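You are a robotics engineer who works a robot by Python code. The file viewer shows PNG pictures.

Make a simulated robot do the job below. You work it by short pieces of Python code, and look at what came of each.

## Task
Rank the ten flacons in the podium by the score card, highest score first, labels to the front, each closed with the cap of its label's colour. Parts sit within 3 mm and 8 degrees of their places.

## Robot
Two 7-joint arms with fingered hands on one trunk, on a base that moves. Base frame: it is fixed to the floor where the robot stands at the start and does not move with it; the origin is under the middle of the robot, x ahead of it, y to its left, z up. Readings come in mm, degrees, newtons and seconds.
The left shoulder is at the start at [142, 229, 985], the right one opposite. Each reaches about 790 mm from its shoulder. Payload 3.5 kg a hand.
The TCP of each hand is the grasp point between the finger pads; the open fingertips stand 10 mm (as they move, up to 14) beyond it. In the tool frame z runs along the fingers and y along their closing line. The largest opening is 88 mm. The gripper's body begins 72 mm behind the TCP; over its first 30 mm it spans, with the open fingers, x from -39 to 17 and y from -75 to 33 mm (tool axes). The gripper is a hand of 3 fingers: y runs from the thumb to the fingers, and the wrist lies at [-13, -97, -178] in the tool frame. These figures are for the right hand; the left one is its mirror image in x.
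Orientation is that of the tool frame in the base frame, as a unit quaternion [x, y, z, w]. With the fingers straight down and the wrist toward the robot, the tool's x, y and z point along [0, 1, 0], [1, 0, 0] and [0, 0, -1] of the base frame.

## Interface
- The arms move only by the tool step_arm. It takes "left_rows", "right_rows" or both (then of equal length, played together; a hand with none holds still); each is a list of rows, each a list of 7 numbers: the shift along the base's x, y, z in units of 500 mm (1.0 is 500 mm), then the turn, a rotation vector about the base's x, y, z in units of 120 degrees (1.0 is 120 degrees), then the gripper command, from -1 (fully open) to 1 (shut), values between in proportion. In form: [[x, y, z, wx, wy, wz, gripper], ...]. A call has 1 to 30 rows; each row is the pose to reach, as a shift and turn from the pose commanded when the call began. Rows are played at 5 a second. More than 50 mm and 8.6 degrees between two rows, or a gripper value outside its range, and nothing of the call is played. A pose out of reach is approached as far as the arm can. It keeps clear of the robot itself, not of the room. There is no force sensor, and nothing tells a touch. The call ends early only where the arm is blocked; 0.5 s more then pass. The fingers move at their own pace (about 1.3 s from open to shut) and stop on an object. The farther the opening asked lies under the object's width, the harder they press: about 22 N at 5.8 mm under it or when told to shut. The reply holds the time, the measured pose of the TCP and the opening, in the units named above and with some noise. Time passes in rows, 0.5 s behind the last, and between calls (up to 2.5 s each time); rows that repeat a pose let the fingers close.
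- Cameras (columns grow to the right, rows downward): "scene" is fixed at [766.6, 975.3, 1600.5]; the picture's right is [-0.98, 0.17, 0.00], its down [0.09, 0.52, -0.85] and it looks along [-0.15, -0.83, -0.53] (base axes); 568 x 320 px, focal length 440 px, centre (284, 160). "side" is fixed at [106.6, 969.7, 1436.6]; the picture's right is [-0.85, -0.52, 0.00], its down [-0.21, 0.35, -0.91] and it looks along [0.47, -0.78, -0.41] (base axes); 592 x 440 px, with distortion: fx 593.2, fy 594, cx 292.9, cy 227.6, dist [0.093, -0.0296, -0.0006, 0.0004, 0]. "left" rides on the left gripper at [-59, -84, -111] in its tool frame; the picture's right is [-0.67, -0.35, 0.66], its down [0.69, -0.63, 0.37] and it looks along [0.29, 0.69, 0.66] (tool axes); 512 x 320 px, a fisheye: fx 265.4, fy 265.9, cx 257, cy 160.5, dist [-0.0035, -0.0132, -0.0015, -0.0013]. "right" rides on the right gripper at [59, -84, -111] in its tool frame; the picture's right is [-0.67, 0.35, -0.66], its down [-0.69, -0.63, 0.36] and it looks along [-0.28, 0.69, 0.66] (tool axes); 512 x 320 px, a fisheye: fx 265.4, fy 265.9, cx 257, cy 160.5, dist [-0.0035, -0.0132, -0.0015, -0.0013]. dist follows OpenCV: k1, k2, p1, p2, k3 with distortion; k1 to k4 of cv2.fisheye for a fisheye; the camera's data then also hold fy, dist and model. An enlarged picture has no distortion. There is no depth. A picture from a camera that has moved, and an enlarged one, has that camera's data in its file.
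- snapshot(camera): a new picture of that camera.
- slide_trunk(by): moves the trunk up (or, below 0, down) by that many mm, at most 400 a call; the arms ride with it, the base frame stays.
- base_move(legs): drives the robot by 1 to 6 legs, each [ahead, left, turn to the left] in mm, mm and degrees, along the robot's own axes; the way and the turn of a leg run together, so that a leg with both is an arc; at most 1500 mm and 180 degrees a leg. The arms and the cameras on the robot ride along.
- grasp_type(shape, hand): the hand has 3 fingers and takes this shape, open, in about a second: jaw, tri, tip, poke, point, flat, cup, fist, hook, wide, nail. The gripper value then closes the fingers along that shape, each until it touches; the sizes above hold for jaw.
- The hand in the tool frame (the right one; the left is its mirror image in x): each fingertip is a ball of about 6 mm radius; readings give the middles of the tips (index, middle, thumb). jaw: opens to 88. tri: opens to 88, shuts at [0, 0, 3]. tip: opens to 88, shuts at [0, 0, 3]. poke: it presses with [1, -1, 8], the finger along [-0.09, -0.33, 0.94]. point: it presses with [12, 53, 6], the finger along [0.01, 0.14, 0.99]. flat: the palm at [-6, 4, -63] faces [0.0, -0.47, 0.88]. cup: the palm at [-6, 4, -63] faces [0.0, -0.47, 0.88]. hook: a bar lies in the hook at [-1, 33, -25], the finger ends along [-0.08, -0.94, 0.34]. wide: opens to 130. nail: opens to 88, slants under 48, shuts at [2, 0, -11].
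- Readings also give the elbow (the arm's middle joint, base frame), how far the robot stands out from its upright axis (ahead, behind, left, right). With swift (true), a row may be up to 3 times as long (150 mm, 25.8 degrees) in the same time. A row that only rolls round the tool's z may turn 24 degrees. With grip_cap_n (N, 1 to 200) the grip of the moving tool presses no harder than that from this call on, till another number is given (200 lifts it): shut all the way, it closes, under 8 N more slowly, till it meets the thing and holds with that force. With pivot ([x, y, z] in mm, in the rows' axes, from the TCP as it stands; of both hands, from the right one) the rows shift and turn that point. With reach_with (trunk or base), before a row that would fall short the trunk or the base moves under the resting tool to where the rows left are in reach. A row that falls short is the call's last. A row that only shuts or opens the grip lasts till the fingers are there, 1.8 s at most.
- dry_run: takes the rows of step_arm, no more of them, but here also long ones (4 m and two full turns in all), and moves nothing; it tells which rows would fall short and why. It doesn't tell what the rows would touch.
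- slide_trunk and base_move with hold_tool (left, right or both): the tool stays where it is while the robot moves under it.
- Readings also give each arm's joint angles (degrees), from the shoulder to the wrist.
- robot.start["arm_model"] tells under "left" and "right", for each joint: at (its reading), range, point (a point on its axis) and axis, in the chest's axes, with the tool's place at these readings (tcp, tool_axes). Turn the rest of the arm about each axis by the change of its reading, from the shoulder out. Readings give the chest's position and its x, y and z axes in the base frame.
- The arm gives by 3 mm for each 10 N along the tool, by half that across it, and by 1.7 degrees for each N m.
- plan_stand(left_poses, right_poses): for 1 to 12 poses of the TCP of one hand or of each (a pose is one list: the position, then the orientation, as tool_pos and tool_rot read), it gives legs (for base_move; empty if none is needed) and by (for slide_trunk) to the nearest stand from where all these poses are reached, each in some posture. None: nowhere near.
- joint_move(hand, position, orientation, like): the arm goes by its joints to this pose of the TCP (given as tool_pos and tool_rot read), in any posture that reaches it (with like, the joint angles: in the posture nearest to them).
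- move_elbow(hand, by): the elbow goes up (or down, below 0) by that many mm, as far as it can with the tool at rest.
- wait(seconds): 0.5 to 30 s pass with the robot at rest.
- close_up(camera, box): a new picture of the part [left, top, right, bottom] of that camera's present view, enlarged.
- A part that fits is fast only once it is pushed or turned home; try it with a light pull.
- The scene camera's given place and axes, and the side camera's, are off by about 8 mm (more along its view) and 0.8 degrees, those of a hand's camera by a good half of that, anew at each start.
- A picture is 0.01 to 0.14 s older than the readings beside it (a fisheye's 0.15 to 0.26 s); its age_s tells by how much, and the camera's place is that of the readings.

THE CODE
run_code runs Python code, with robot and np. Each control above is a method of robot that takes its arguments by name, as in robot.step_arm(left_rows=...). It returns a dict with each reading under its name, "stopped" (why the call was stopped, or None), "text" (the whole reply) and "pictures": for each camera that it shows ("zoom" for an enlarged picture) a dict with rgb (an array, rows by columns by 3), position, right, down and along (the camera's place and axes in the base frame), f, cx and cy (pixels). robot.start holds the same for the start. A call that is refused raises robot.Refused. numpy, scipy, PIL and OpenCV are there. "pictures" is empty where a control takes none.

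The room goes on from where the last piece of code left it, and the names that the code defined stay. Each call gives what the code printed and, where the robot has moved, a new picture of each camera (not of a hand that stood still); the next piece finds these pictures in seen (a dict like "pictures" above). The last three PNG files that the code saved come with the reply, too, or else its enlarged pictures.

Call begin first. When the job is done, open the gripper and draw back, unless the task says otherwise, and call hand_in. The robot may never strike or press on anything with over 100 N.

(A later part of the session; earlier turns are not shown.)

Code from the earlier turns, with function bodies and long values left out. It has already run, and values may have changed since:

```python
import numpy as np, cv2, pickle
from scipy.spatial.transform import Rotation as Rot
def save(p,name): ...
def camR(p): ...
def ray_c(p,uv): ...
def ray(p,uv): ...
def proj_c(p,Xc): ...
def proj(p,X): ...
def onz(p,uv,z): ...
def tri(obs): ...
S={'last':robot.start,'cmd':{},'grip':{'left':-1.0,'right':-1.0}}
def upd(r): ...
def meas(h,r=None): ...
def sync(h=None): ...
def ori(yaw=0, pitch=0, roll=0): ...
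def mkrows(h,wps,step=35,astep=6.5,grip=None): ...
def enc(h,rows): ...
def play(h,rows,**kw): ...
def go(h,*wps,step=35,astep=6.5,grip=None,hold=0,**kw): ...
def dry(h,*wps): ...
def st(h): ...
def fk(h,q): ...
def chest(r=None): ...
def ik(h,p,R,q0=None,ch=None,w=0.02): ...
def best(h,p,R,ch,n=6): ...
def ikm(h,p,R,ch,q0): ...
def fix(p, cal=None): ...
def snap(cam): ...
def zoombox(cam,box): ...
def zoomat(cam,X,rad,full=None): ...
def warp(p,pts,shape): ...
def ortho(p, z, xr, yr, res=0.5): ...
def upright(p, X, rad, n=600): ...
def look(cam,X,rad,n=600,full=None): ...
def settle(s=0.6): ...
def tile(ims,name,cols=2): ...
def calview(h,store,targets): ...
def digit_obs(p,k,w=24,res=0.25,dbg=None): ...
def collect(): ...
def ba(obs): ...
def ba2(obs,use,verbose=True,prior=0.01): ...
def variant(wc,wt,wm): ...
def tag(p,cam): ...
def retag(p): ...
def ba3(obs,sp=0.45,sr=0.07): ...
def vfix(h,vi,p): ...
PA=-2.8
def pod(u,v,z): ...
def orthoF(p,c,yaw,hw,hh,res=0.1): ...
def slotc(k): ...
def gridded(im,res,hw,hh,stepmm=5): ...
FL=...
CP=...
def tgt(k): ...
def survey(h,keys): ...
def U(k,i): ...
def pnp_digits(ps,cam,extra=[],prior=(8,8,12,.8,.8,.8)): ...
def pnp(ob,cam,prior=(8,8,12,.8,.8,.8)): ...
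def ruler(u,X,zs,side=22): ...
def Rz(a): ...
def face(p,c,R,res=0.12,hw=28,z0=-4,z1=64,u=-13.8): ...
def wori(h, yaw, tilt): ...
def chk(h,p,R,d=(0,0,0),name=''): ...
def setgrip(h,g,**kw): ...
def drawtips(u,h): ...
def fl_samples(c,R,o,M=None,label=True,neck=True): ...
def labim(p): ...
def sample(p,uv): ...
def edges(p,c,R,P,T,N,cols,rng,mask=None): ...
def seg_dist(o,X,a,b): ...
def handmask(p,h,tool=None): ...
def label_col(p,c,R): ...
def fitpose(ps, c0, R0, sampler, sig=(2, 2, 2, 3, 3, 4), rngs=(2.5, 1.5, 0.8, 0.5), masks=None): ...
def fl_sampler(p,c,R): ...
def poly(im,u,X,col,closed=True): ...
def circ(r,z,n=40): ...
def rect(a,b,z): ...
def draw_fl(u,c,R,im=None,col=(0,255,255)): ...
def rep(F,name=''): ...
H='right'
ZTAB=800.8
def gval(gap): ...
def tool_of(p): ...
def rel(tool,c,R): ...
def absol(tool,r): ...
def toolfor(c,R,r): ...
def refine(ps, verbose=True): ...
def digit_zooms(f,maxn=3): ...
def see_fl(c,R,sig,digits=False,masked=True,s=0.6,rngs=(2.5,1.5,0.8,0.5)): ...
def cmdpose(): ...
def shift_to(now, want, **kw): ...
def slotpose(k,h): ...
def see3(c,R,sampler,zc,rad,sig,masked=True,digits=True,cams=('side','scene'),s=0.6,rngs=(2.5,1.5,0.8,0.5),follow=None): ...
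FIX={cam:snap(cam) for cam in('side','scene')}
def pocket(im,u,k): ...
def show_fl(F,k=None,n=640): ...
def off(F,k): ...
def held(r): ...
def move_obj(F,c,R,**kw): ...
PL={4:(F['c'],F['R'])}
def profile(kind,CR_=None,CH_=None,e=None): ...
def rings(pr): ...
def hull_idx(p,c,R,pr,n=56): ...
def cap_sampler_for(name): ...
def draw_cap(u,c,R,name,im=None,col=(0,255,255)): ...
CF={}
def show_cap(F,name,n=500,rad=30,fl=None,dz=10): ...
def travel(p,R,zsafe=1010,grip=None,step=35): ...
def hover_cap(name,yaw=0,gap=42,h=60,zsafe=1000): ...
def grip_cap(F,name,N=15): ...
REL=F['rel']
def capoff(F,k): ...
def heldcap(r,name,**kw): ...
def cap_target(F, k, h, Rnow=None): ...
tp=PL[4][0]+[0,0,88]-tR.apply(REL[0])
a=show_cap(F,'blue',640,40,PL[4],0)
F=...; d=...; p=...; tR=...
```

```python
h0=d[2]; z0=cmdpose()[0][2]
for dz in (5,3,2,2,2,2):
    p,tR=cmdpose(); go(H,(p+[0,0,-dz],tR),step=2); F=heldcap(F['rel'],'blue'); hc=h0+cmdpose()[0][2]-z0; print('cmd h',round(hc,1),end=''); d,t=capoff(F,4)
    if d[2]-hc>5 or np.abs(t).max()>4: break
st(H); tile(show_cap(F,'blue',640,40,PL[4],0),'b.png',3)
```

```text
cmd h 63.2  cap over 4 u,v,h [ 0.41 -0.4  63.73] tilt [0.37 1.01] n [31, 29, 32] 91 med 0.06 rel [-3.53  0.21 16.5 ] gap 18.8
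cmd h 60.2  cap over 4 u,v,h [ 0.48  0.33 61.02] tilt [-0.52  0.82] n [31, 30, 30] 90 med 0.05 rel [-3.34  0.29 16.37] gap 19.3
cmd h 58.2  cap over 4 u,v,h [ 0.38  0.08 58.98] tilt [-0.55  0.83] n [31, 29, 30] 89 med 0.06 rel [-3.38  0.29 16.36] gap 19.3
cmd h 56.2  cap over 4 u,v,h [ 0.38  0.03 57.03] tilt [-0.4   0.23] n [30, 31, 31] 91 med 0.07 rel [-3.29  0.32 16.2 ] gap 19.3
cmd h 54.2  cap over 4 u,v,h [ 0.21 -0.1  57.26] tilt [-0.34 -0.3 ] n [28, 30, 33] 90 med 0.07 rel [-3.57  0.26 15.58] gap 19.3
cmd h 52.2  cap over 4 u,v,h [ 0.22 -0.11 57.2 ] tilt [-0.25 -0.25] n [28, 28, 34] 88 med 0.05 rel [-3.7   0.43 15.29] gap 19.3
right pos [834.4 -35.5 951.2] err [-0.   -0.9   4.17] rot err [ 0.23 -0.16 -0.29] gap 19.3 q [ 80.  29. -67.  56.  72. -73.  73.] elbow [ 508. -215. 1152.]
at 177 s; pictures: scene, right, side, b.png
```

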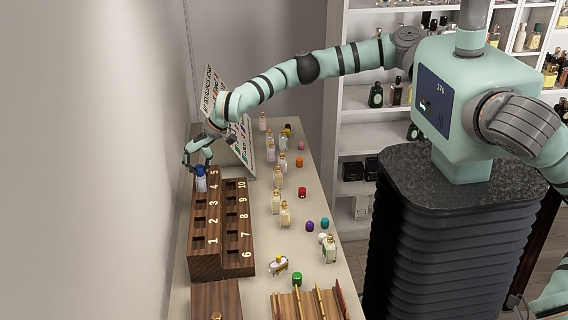

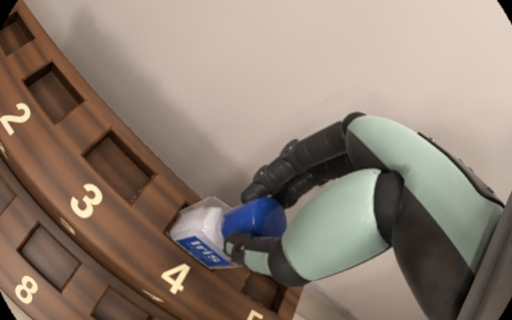

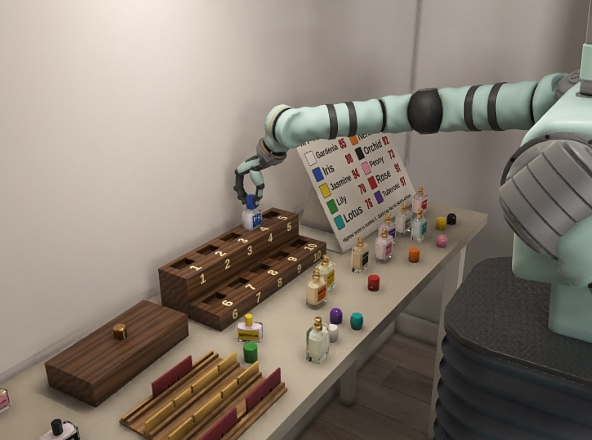

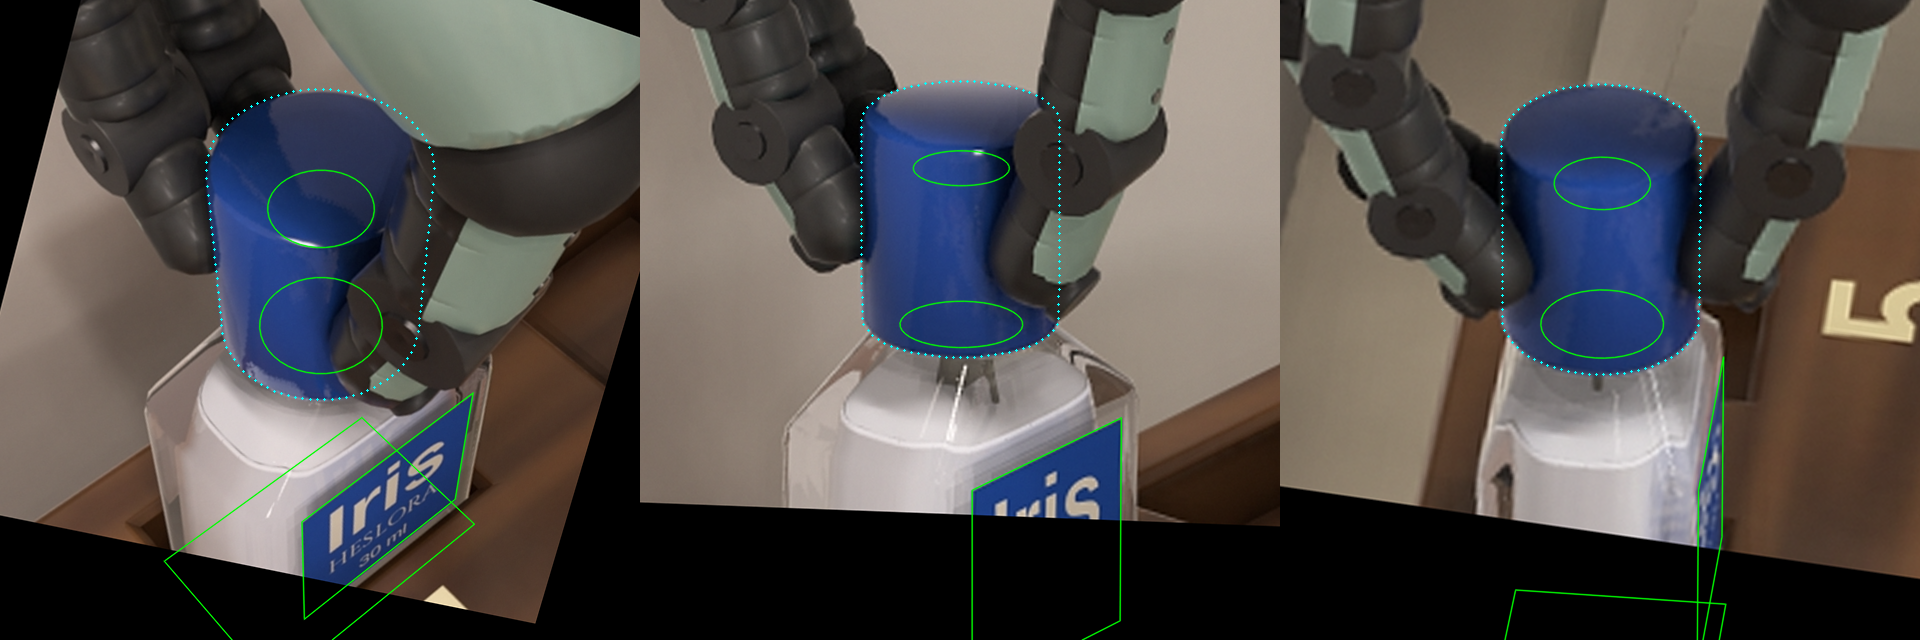

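```python
def label_sampler(p,c,R):
    P,T,N,K=fl_samples(c,R,np.array(p['position']),neck=False)
    if len(P)==0: return np.array([[0,0,500.]]),np.array([[0,1,0.]]),np.array([[0,0,1.]]),[None],np.zeros(1)
    lc=label_col(p,c,R); return P,T,N,[lc]*len(P),np.ones(len(P))
def both(k,name,dz=0,rngs=(3,2,1,0.5)):
    c,R=PL[k]; G=see3(c+[0,0,dz],R,label_sampler,45,52,(1,1,3,1.5,1.5,1.5),rngs=rngs)
    zs=G['zs']; C=fitpose(zs,G['c']+G['R'].apply([0,0,57]),G['R'],cap_sampler_for(name),sig=(1,1,3,2,2,.01),rngs=(4,2.5,1.5,0.8,0.5),masks=[handmask(q,H,G['tool']) for q in zs])
    off(G,k); d=G['R'].inv().apply(C['c']-G['c']); print('  cap on flacon',d,'tilt',np.degrees((G['R'].inv()*C['R']).as_rotvec()),C['n'],C['inl'])
    ims=[]
    for z in zs:
        u=upright(z,G['c']+[0,0,50],50,640); ims.append(draw_cap(u,C['c'],C['R'],name,draw_fl(u,G['c'],G['R'],None,(0,255,0))))
    return G,C,d,ims
p,tR=cmdpose(); go(H,(p+[0,0,9],tR),step=2)
G,C,d,ims=both(4,'blue',2); st(H); tile(ims,'b.png',3)
```

```text
slot 4 offset u,v,h [-0.11 -0.29 -8.59] turn [ 0.89 -0.03  1.44] n [44, 56, 0] 100 med 0.03 rel [-2.24  1.4  73.66] gap 18.8
  cap on flacon [ 0.11 -0.01 57.34] tilt [0.03 0.02 0.  ] 86 86
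right pos [835.  -34.8 955.3] err [ 0.6  -0.2  -0.73] rot err [ 0.24  0.01 -0.13] gap 18.8 q [ 81.  30. -68.  57.  73. -74.  74.] elbow [ 510. -214. 1159.]
at 179 s; pictures: scene, right, side, b.png
```

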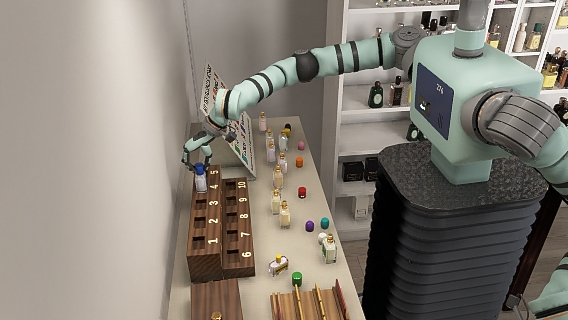

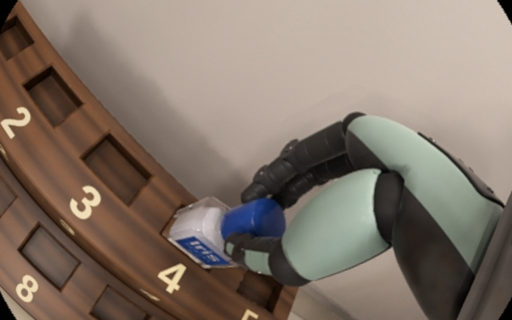

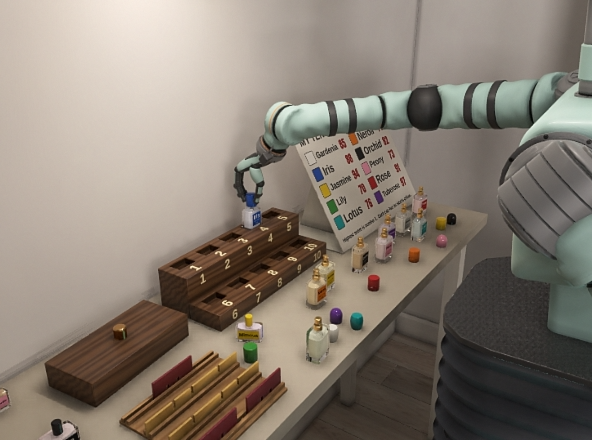

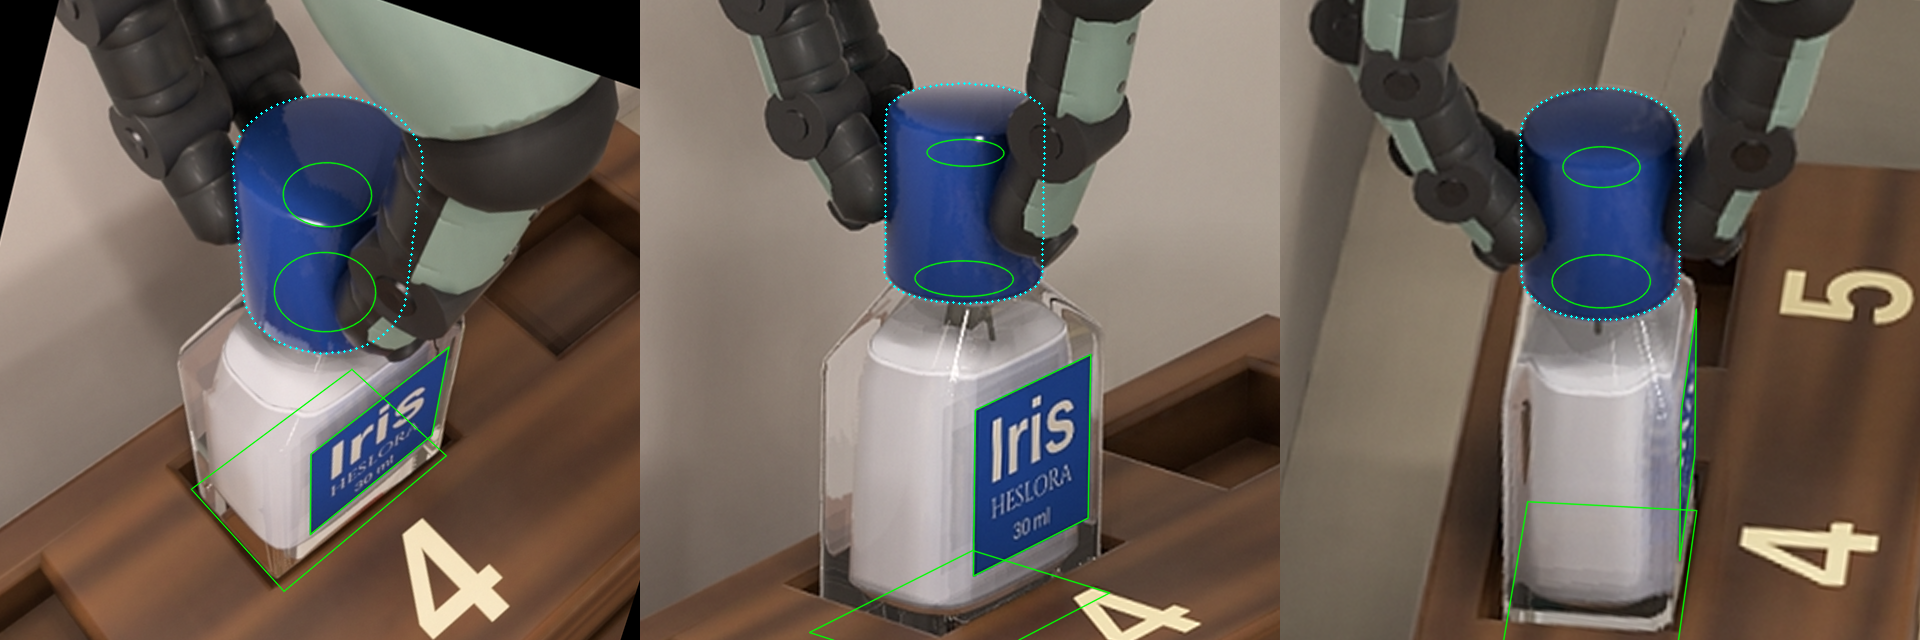

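```python
p,tR=cmdpose(); go(H,(p+[0,0,-5.5],tR),step=2); setgrip(H,gval(40)); p,tR=cmdpose(); go(H,(p+[0,0,20],tR,7),(p+[0,0,50],tR,15))
G,C,d,ims=both(4,'blue'); PL[4]=(G['c'],G['R']); tile(ims,'b.png',3)
def gori(yaw,mode): return ori(yaw+(90 if mode=='w' else 0))
GX={'d':-1.0,'w':-2.0}; GAP={'d':45,'w':58}; GZ=37.5
def hover_fl(k,mode,zsafe=1010,gap=None,h=102):
    c=np.r_[FL[k][:2],ZTAB]; R=Rz(FL[k][2]); tR=gori(FL[k][2],mode) if not isinstance(mode,tuple) else ori(FL[k][2]+mode[1]); m=mode[0]
    travel(c+[0,0,h]-tR.apply([GX[m],0,0]),tR,zsafe,grip=gval(gap or GAP[m]))
    F=see3(c,R,fl_sampler,42,48,(2,2,0.5,.1,.1,2),digits=False,cams=()); rep(F,k); print(' hover rel',F['rel'][0]); st(H); return F
def grip_fl(F,mode,N=15,cams=()):
    tR=cmdpose()[1]; want=F['c']+[0,0,GZ]-tR.apply([GX[mode],0,0]); p=cmdpose()[0]; d=want-F['tool'][0]
    go(H,(p+np.r_[d[:2],-8],tR,8),(p+d,tR,12))
    F=see3(F['c'],F['R'],fl_sampler,42,48,(1,1,0.7,.1,.1,0.5),digits=False,cams=()); print(' low rel',F['rel'][0],F['per'],F['inl']); a=show_fl(F)
    e=F['rel'][0]-[GX[mode],0,GZ]
    if np.abs(e).max()>4: tile(a,'err.png'); raise RuntimeError('flacon off')
    if np.abs(e[:2]).max()>0.9: p=cmdpose()[0]; go(H,(p+0.8*tR.apply(e),tR))
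    setgrip(H,gval(33 if mode=='d' else 48)); setgrip(H,1.0,grip_cap_n=N)
    F=see3(F['c'],F['R'],fl_sampler,42,48,(1.2,1.2,0.7,1,1,2),digits=False,cams=cams); rep(F,' held'); print(' held rel',F['rel'][0],'gap',S['last'][H+'_finger_gap'],S['last'][H+'_fingertips'])
    F['ims']=a+show_fl(F); return F
F=hover_fl('lot','w'); tile(show_fl(F)+[look('scene',F['c']+[0,0,80],130,640,FIX['scene'])],'a.png')
```

```text
slot 4 offset u,v,h [ -0.04   0.38 -12.82] turn [ 0.03 -0.12  1.45] n [56, 56, 0] 112 med 0.02 rel [ -0.59   1.73 122.63] gap 40.8
  cap on flacon [ 0.18 -0.02 57.27] tilt [-0.26 -0.55  0.  ] 161 161
lot c [ 553.21 -354.52  800.48] yaw/tilt [-1.35  0.07  0.03] x [ 1.5  -2.58 -0.32  0.02  0.07  0.3 ] n 87 79 med 0.06
 hover rel [ -3.36   0.98 101.2 ]
right pos [ 550.1 -355.5  901.7] err [ 0.31 -3.66 -1.1 ] rot err [ 0.11 -0.12 -0.18] gap 57.0 q [ 37.  89. -53.  87. 155. -78. -74.] elbow [ 295. -458. 1191.]
at 190 s; pictures: scene, right, side, b.png, a.png
```

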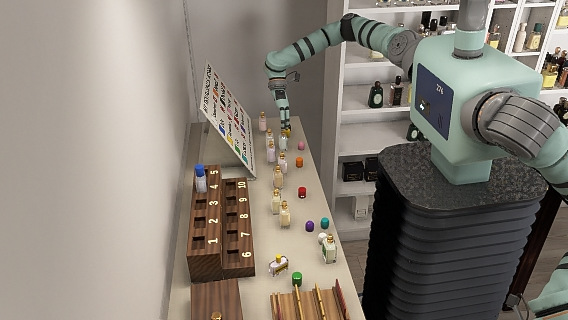

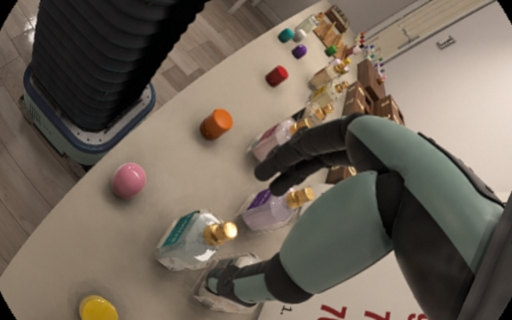

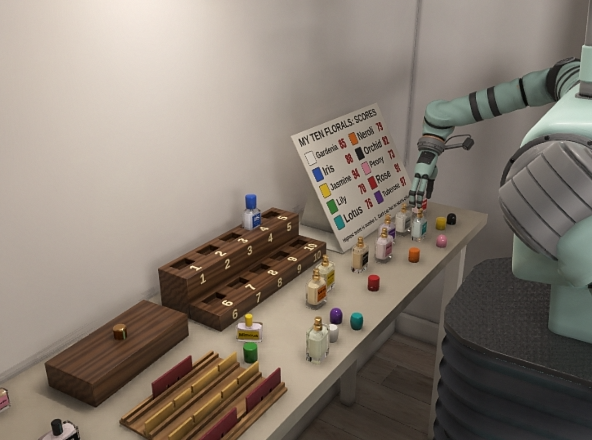

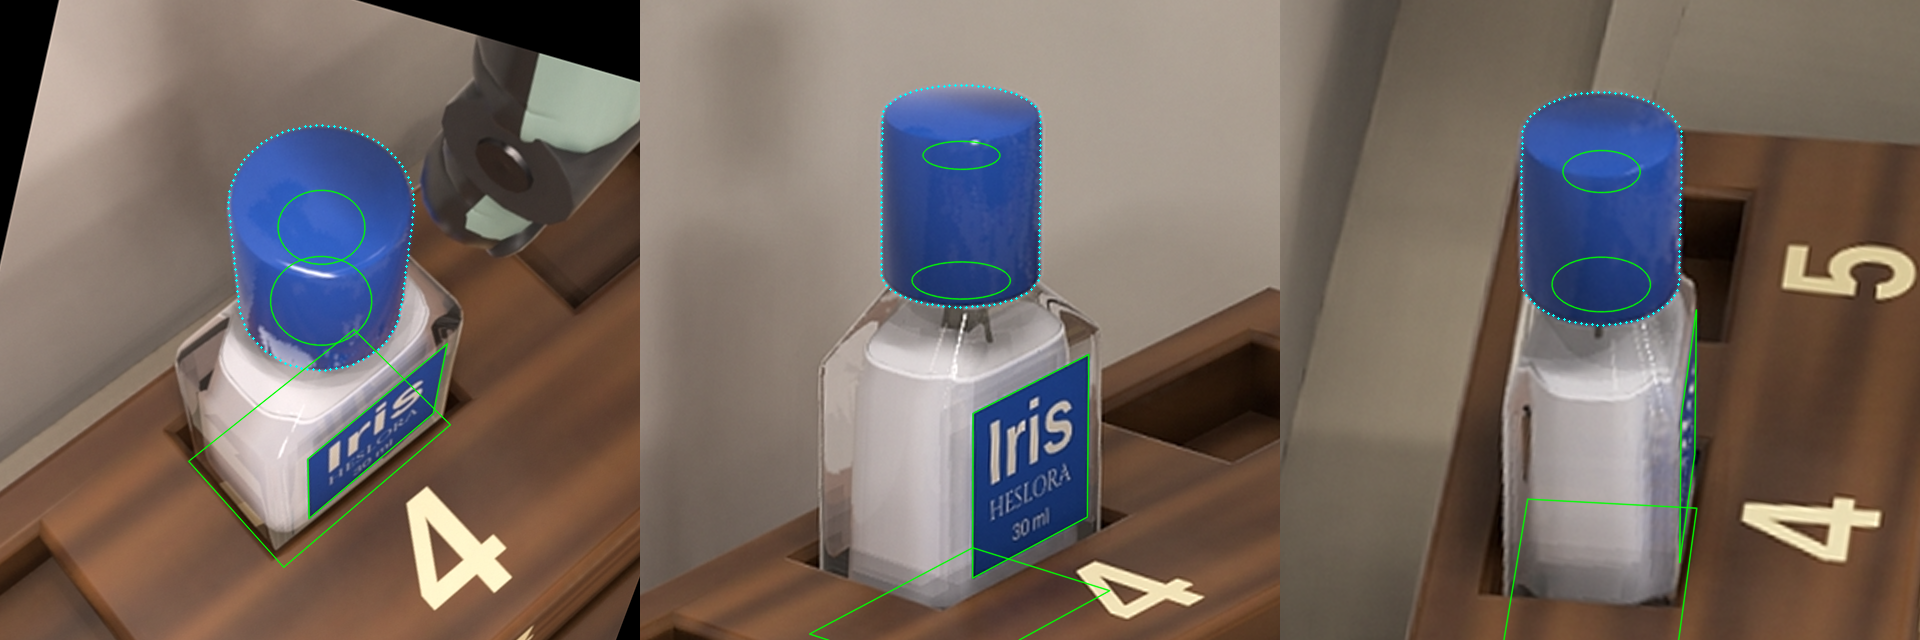

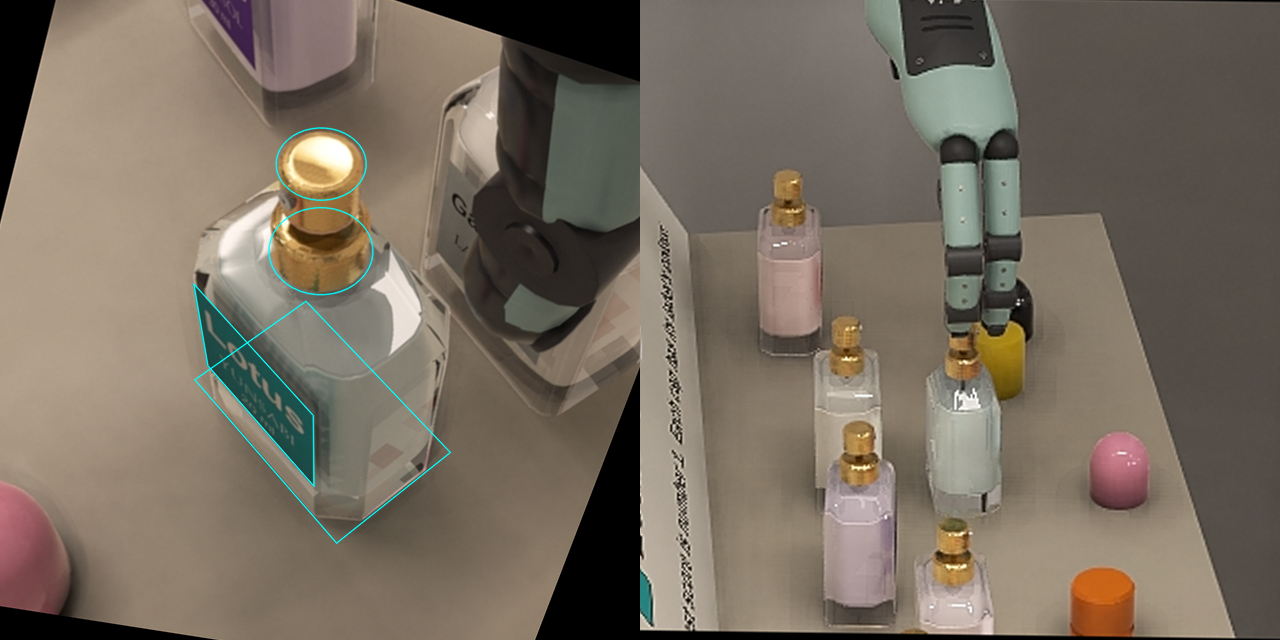

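```python
F=grip_fl(F,'w'); a=F['ims']; REL=F['rel']
def carry(k,REL,mode,h=14,zsafe=1020):
    p,tR=cmdpose(); go(H,(p+[0,0,18],tR,6),(p+[0,0,70],tR,18))
    tR=gori(PA,mode); tp=slotc(k)+[0,0,h]-tR.apply(REL[0])
    travel(tp+[0,0,45],tR,zsafe); go(H,(tp,tR,12))
    F=held(REL); off(F,k); st(H); return F
tile(a,'a.png')
F=carry(8,REL,'w'); tile(show_fl(F,8),'b.png',3)
```

```text
low rel [-0.88 -1.89 36.84] [74] 68
 held c [ 553.16 -352.88  801.14] yaw/tilt [-1.19  0.33  0.34] x [ 0.83 -0.35  0.11  0.3   0.21  0.27] n 73 70 med 0.03
 held rel [-1.81 -0.42 38.24] gap 35.3 [[5.2, 24.0, 3.3], [-9.3, 25.4, 2.7], [0.2, -25.2, 3.5]]
  slot 8 offset u,v,h [ 0.22  0.25 13.81] turn [-0.    0.77  0.02] n [73, 80, 6] 150 med 0.04 rel [-1.91 -0.71 38.12] gap 35.6
right pos [761.1  41.4 889. ] err [ 1.54  0.7  -0.14] rot err [-0.   -0.11 -0.06] gap 35.6 q [ 76.  18. -55.  33. 123. -78. -48.] elbow [ 504. -163. 1113.]
at 207 s; pictures: scene, right, side, a.png, b.png
```

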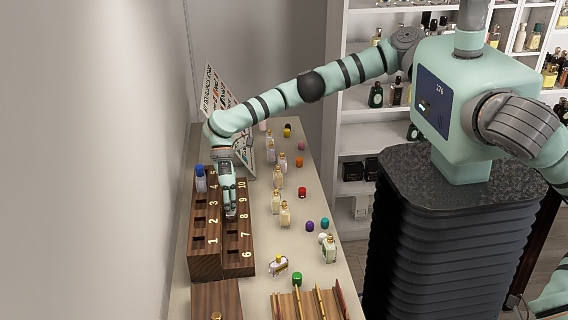

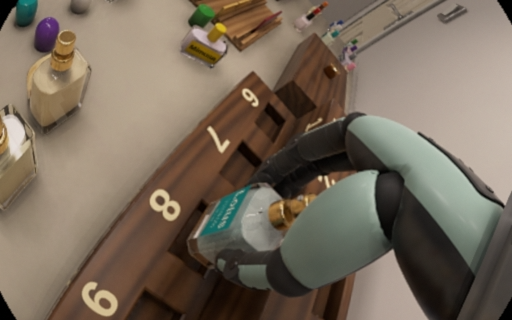

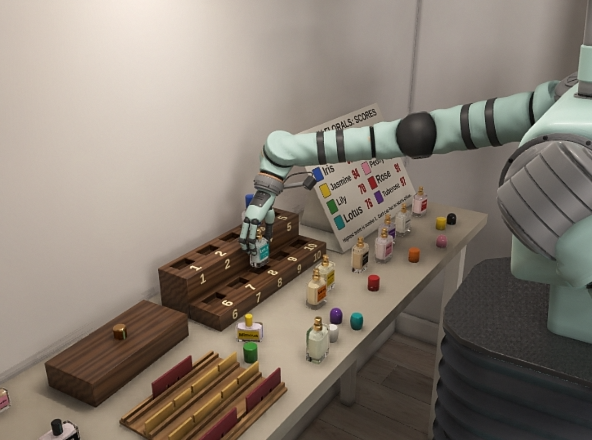

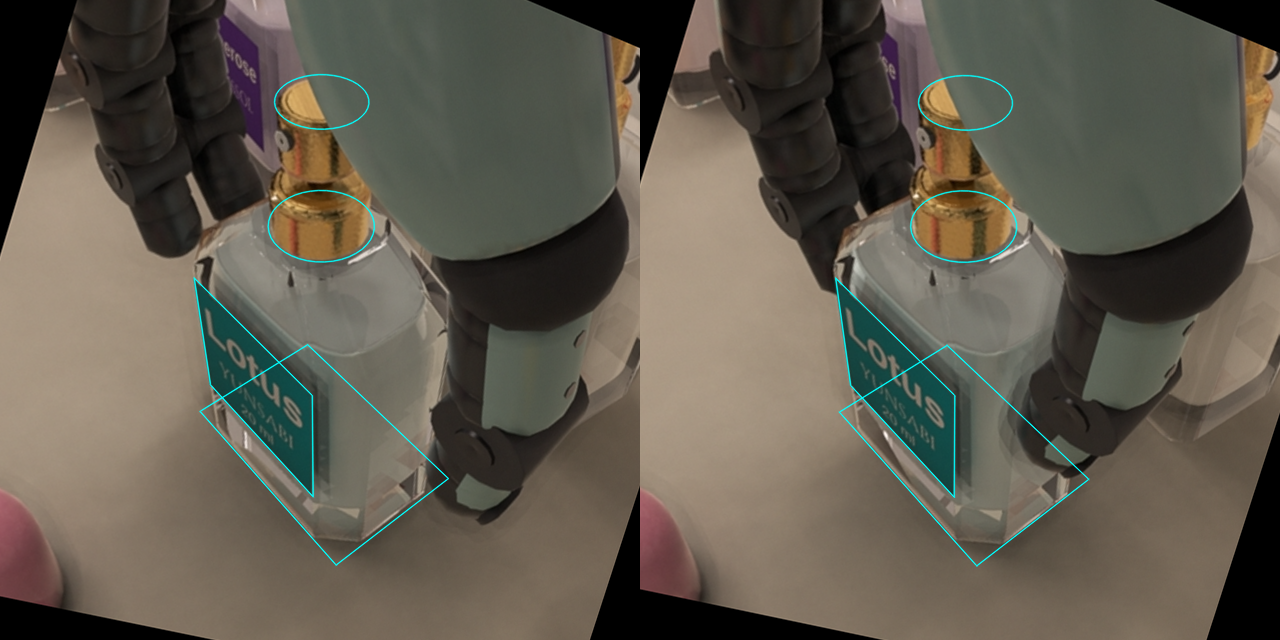

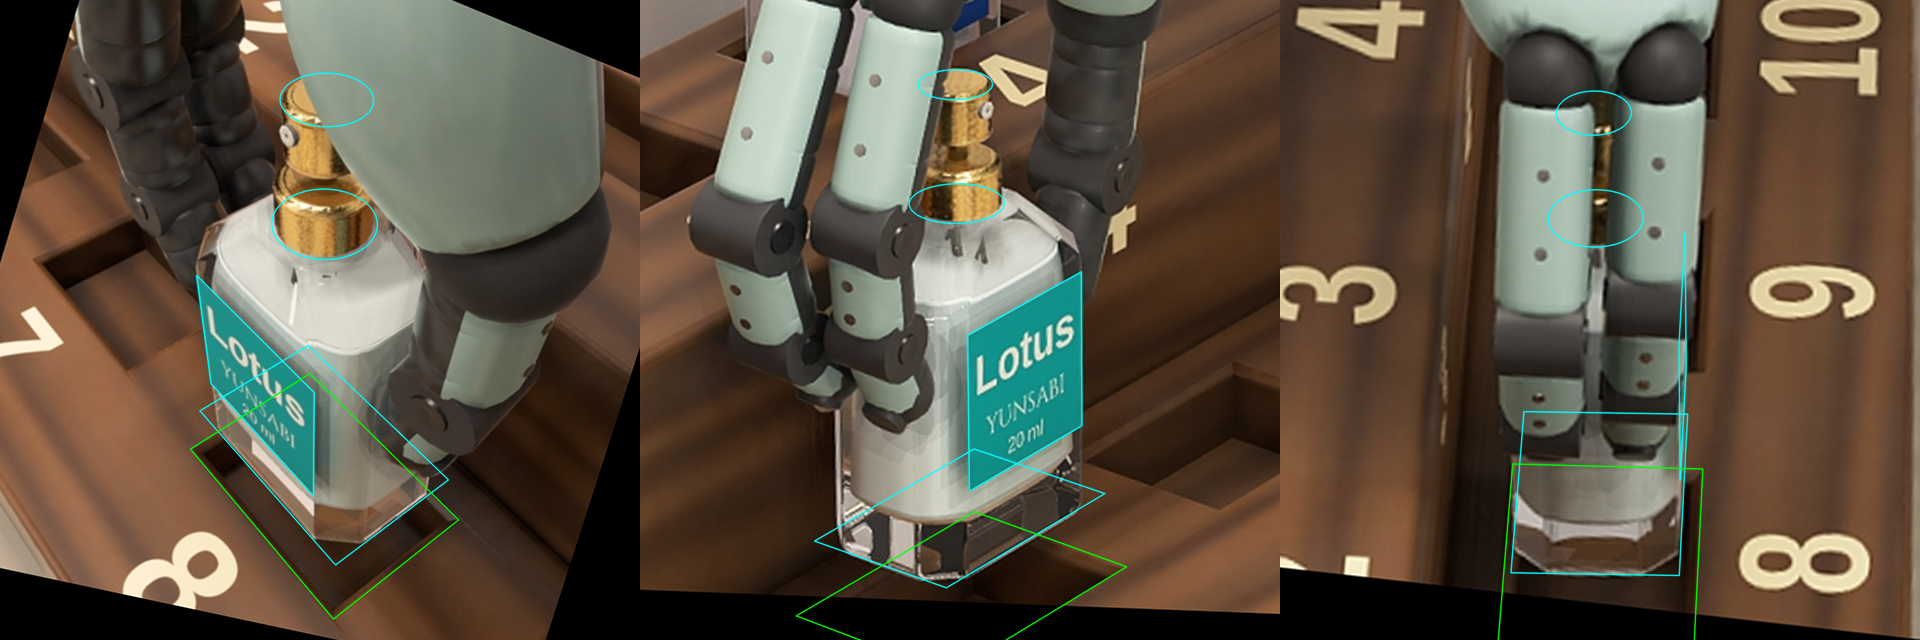

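```python
def move_obj(F,c,R,gain=1.0,**kw):
    want=toolfor(c,R,F['rel']); now=F['tool']; p,Rc=cmdpose(); d=want[0]-now[0]; d[:2]*=gain
    return go(H,(p+d,Rot.from_rotvec((want[1]*now[1].inv()).as_rotvec()*gain)*Rc),**kw)
def insert(F,k,mode,opening=None):
    for it in range(5):
        move_obj(F,*slotpose(k,3.5),gain=1.0 if it==0 else 0.75,step=4); F=held(F['rel']); d,a=off(F,k)
        if F['inl']<45: tile(show_fl(F,k),'err.png',3); raise RuntimeError('poor fit')
        if np.abs(d[:2]).max()<0.85 and np.abs(a).max()<1.2: break
    else: tile(show_fl(F,k),'err.png',3); raise RuntimeError('not aligned')
    ims=show_fl(F,k); e=Rz(PA).apply([d[0],d[1],0])
    p,tR=cmdpose(); go(H,(p-0.5*e+[0,0,-5-d[2]],tR),step=3); F=held(F['rel']); d,a=off(F,k)
    if d[2]>-2.8 or np.abs(a).max()>3: tile(ims+show_fl(F,k),'err.png',3); raise RuntimeError('stuck on the rim')
    p,tR=cmdpose(); e=Rz(PA).apply([d[0],d[1],0]); go(H,(p-0.5*e+[0,0,-14.0-d[2]],tR),step=3); F=held(F['rel']); d,a=off(F,k)
    if d[2]>-12.3:
        p,tR=cmdpose(); go(H,(p+[0,0,-13.8-d[2]],tR),step=3); F=held(F['rel']); d,a=off(F,k)
    if d[2]>-11.8: tile(ims+show_fl(F,k),'err.png',3); raise RuntimeError('not down')
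    setgrip(H,gval(opening or (41 if mode=='d' else 53))); p,tR=cmdpose(); go(H,(p+[0,0,25],tR,8),(p+[0,0,72],tR,20))
    F=see3(F['c'],F['R'],fl_sampler,40,46,(1.5,1.5,1.5,2,2,2)); print('placed:'); off(F,k); PL[k]=(F['c'],F['R'])
    tile(ims+show_fl(F,k),'b.png',3); return F
F=insert(F,8,'w')
```

```text
slot 8 offset u,v,h [-0.51 -0.57  3.63] turn [-0.18  0.55  0.03] n [74, 78, 4] 147 med 0.04 rel [-1.78 -0.87 38.03] gap 35.6
  slot 8 offset u,v,h [-0.08 -0.12 -4.71] turn [-0.13  0.66  0.06] n [74, 79, 7] 149 med 0.04 rel [-1.8  -0.77 38.06] gap 35.6
  slot 8 offset u,v,h [ -0.55   0.24 -13.34] turn [0.05 0.61 0.22] n [74, 79, 7] 143 med 0.05 rel [-1.85 -0.64 38.06] gap 35.6
placed:
  slot 8 offset u,v,h [ -0.54   0.34 -13.27] turn [0.47 0.34 0.26] n [87, 87, 18] 177 med 0.09 rel [ -1.07   0.26 110.59] gap 54.8
at 215 s; pictures: scene, right, side, b.png
```

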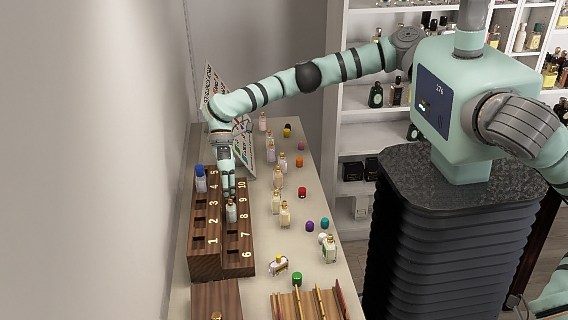

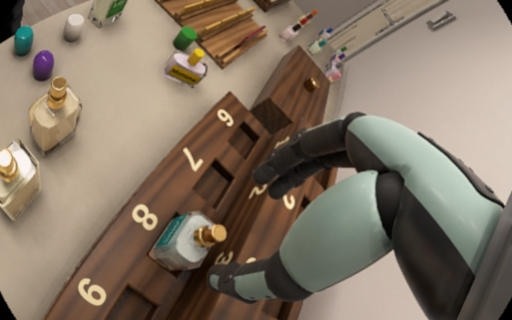

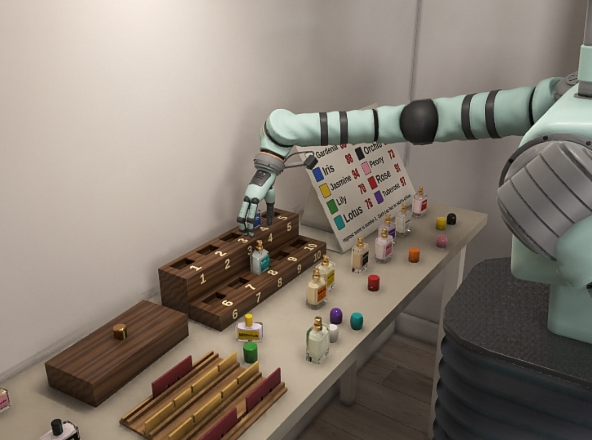

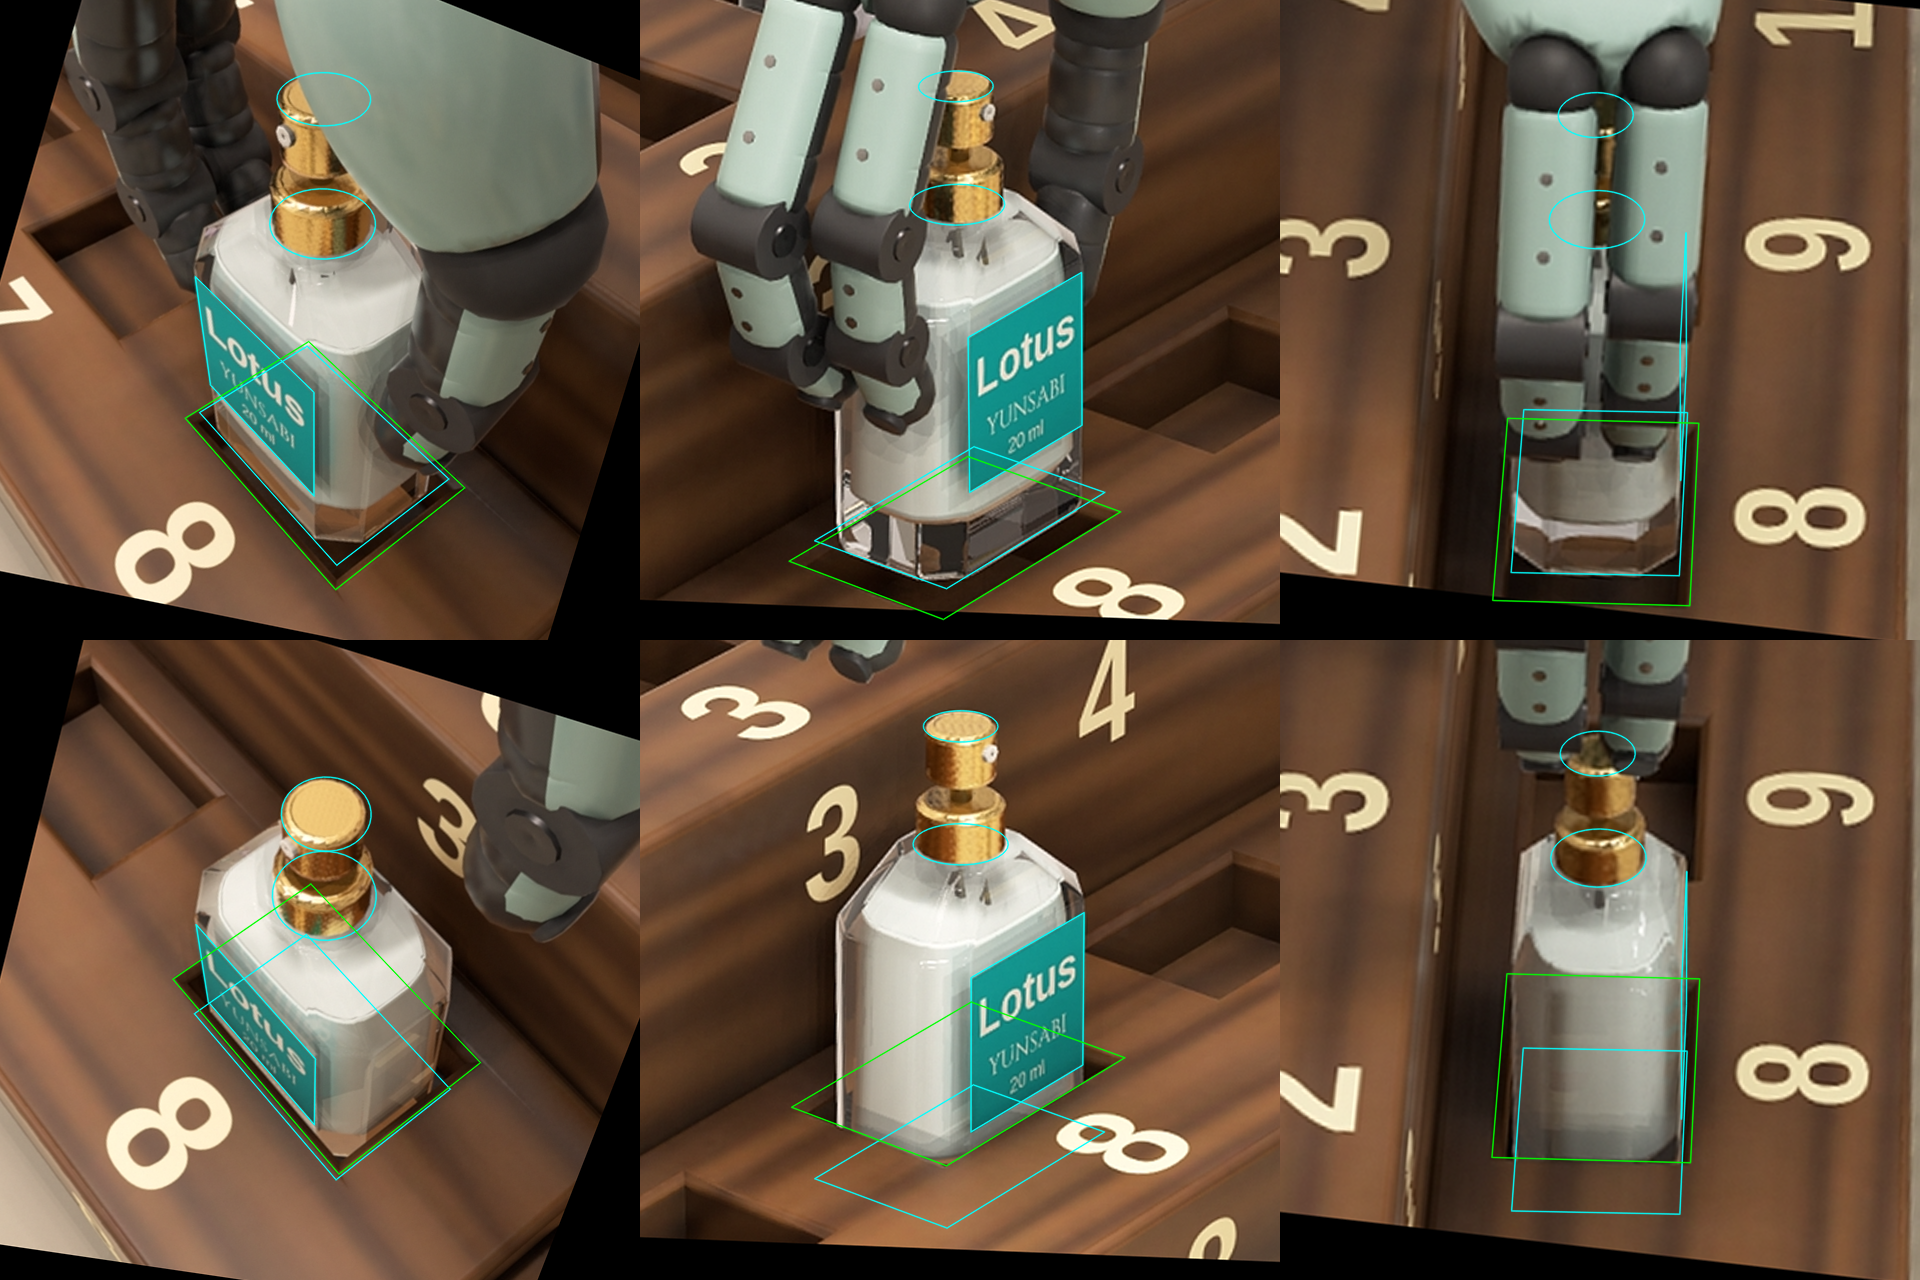

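```python
GMIN=[5]
src=open('lib4.py').read()
e0=src.index('def edges'); e1=src.index('def seg_dist'); exec(src[e0:e1].replace('(5 if cols[i]','(GMIN[0] if cols[i]'))
GMIN[0]=2.5
F=hover_fl('gar','d'); tile(show_fl(F)+[look('scene',F['c']+[0,0,80],130,640,FIX['scene'])],'a.png')
```

```text
gar c [ 598.76 -362.88  800.6 ] yaw/tilt [-7.46  0.01  0.02] x [ 0.47 -0.93 -0.2   0.02  0.01 -0.96] n 70 48 med 0.12
 hover rel [ -2.48  -1.31 101.85]
right pos [ 600.1 -361.   902.5] err [ 1.59 -0.09 -0.3 ] rot err [-0.09 -0.08  0.01] gap 45.6 q [ 39.  96. -61. 114.  59. -42.  74.] elbow [ 274. -464. 1225.]
at 223 s; pictures: scene, right, side, a.png
```

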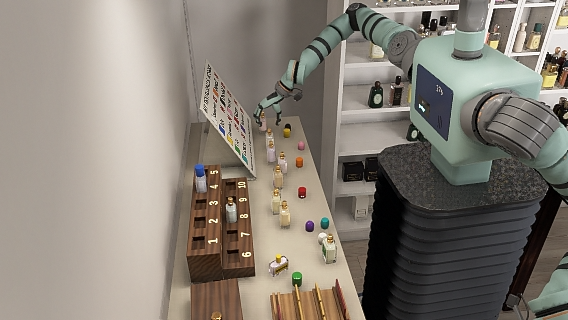

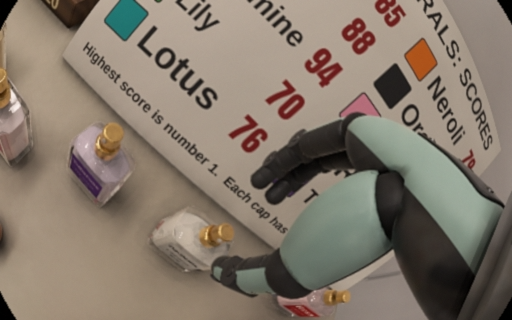

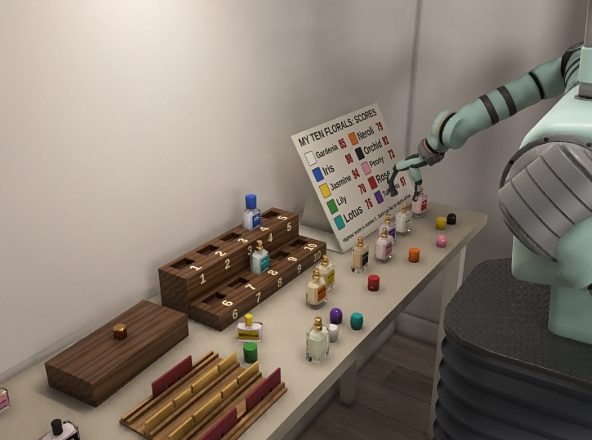

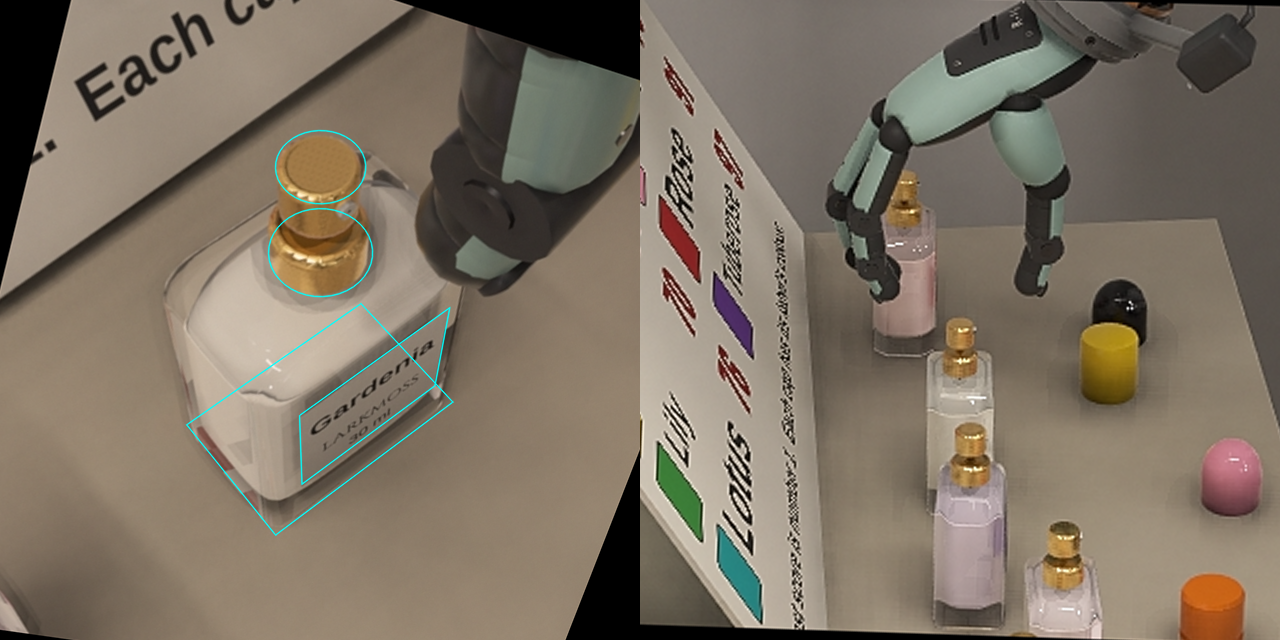

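```python
F=grip_fl(F,'d'); a=F['ims']; REL=F['rel']; tile(a,'a.png')
F=carry(5,REL,'d'); tile(show_fl(F,5,900)+[upright(F['zs'][1],F['c']+[0,0,36],52,900)],'b.png',2)
```

```text
low rel [ 0.4   0.31 37.74] [39] 37
 held c [ 597.85 -362.49  801.79] yaw/tilt [-10.3    0.73   1.13] x [-0.32 -1.32  0.46  1.1   0.68 -2.41] n 33 30 med 0.04
 held rel [ 0.11 -1.12 35.74] gap 21.8 [[5.4, 17.2, 2.4], [-9.7, 17.0, 3.0], [0.3, -17.4, 1.8]]
  slot 5 offset u,v,h [-1.63  0.62 13.75] turn [ 1.83  2.95 -4.3 ] n [34, 38, 40] 84 med 0.1 rel [ 0.65 -3.53 36.3 ] gap 20.9
right pos [ 833.7 -111.7  940. ] err [ 0.85 -0.51 -0.62] rot err [-0.   -0.16  0.05] gap 20.9 q [ 72.  37. -60.  62.  68. -70.  66.] elbow [ 488. -267. 1145.]
at 238 s; pictures: scene, right, side, a.png, b.png
```

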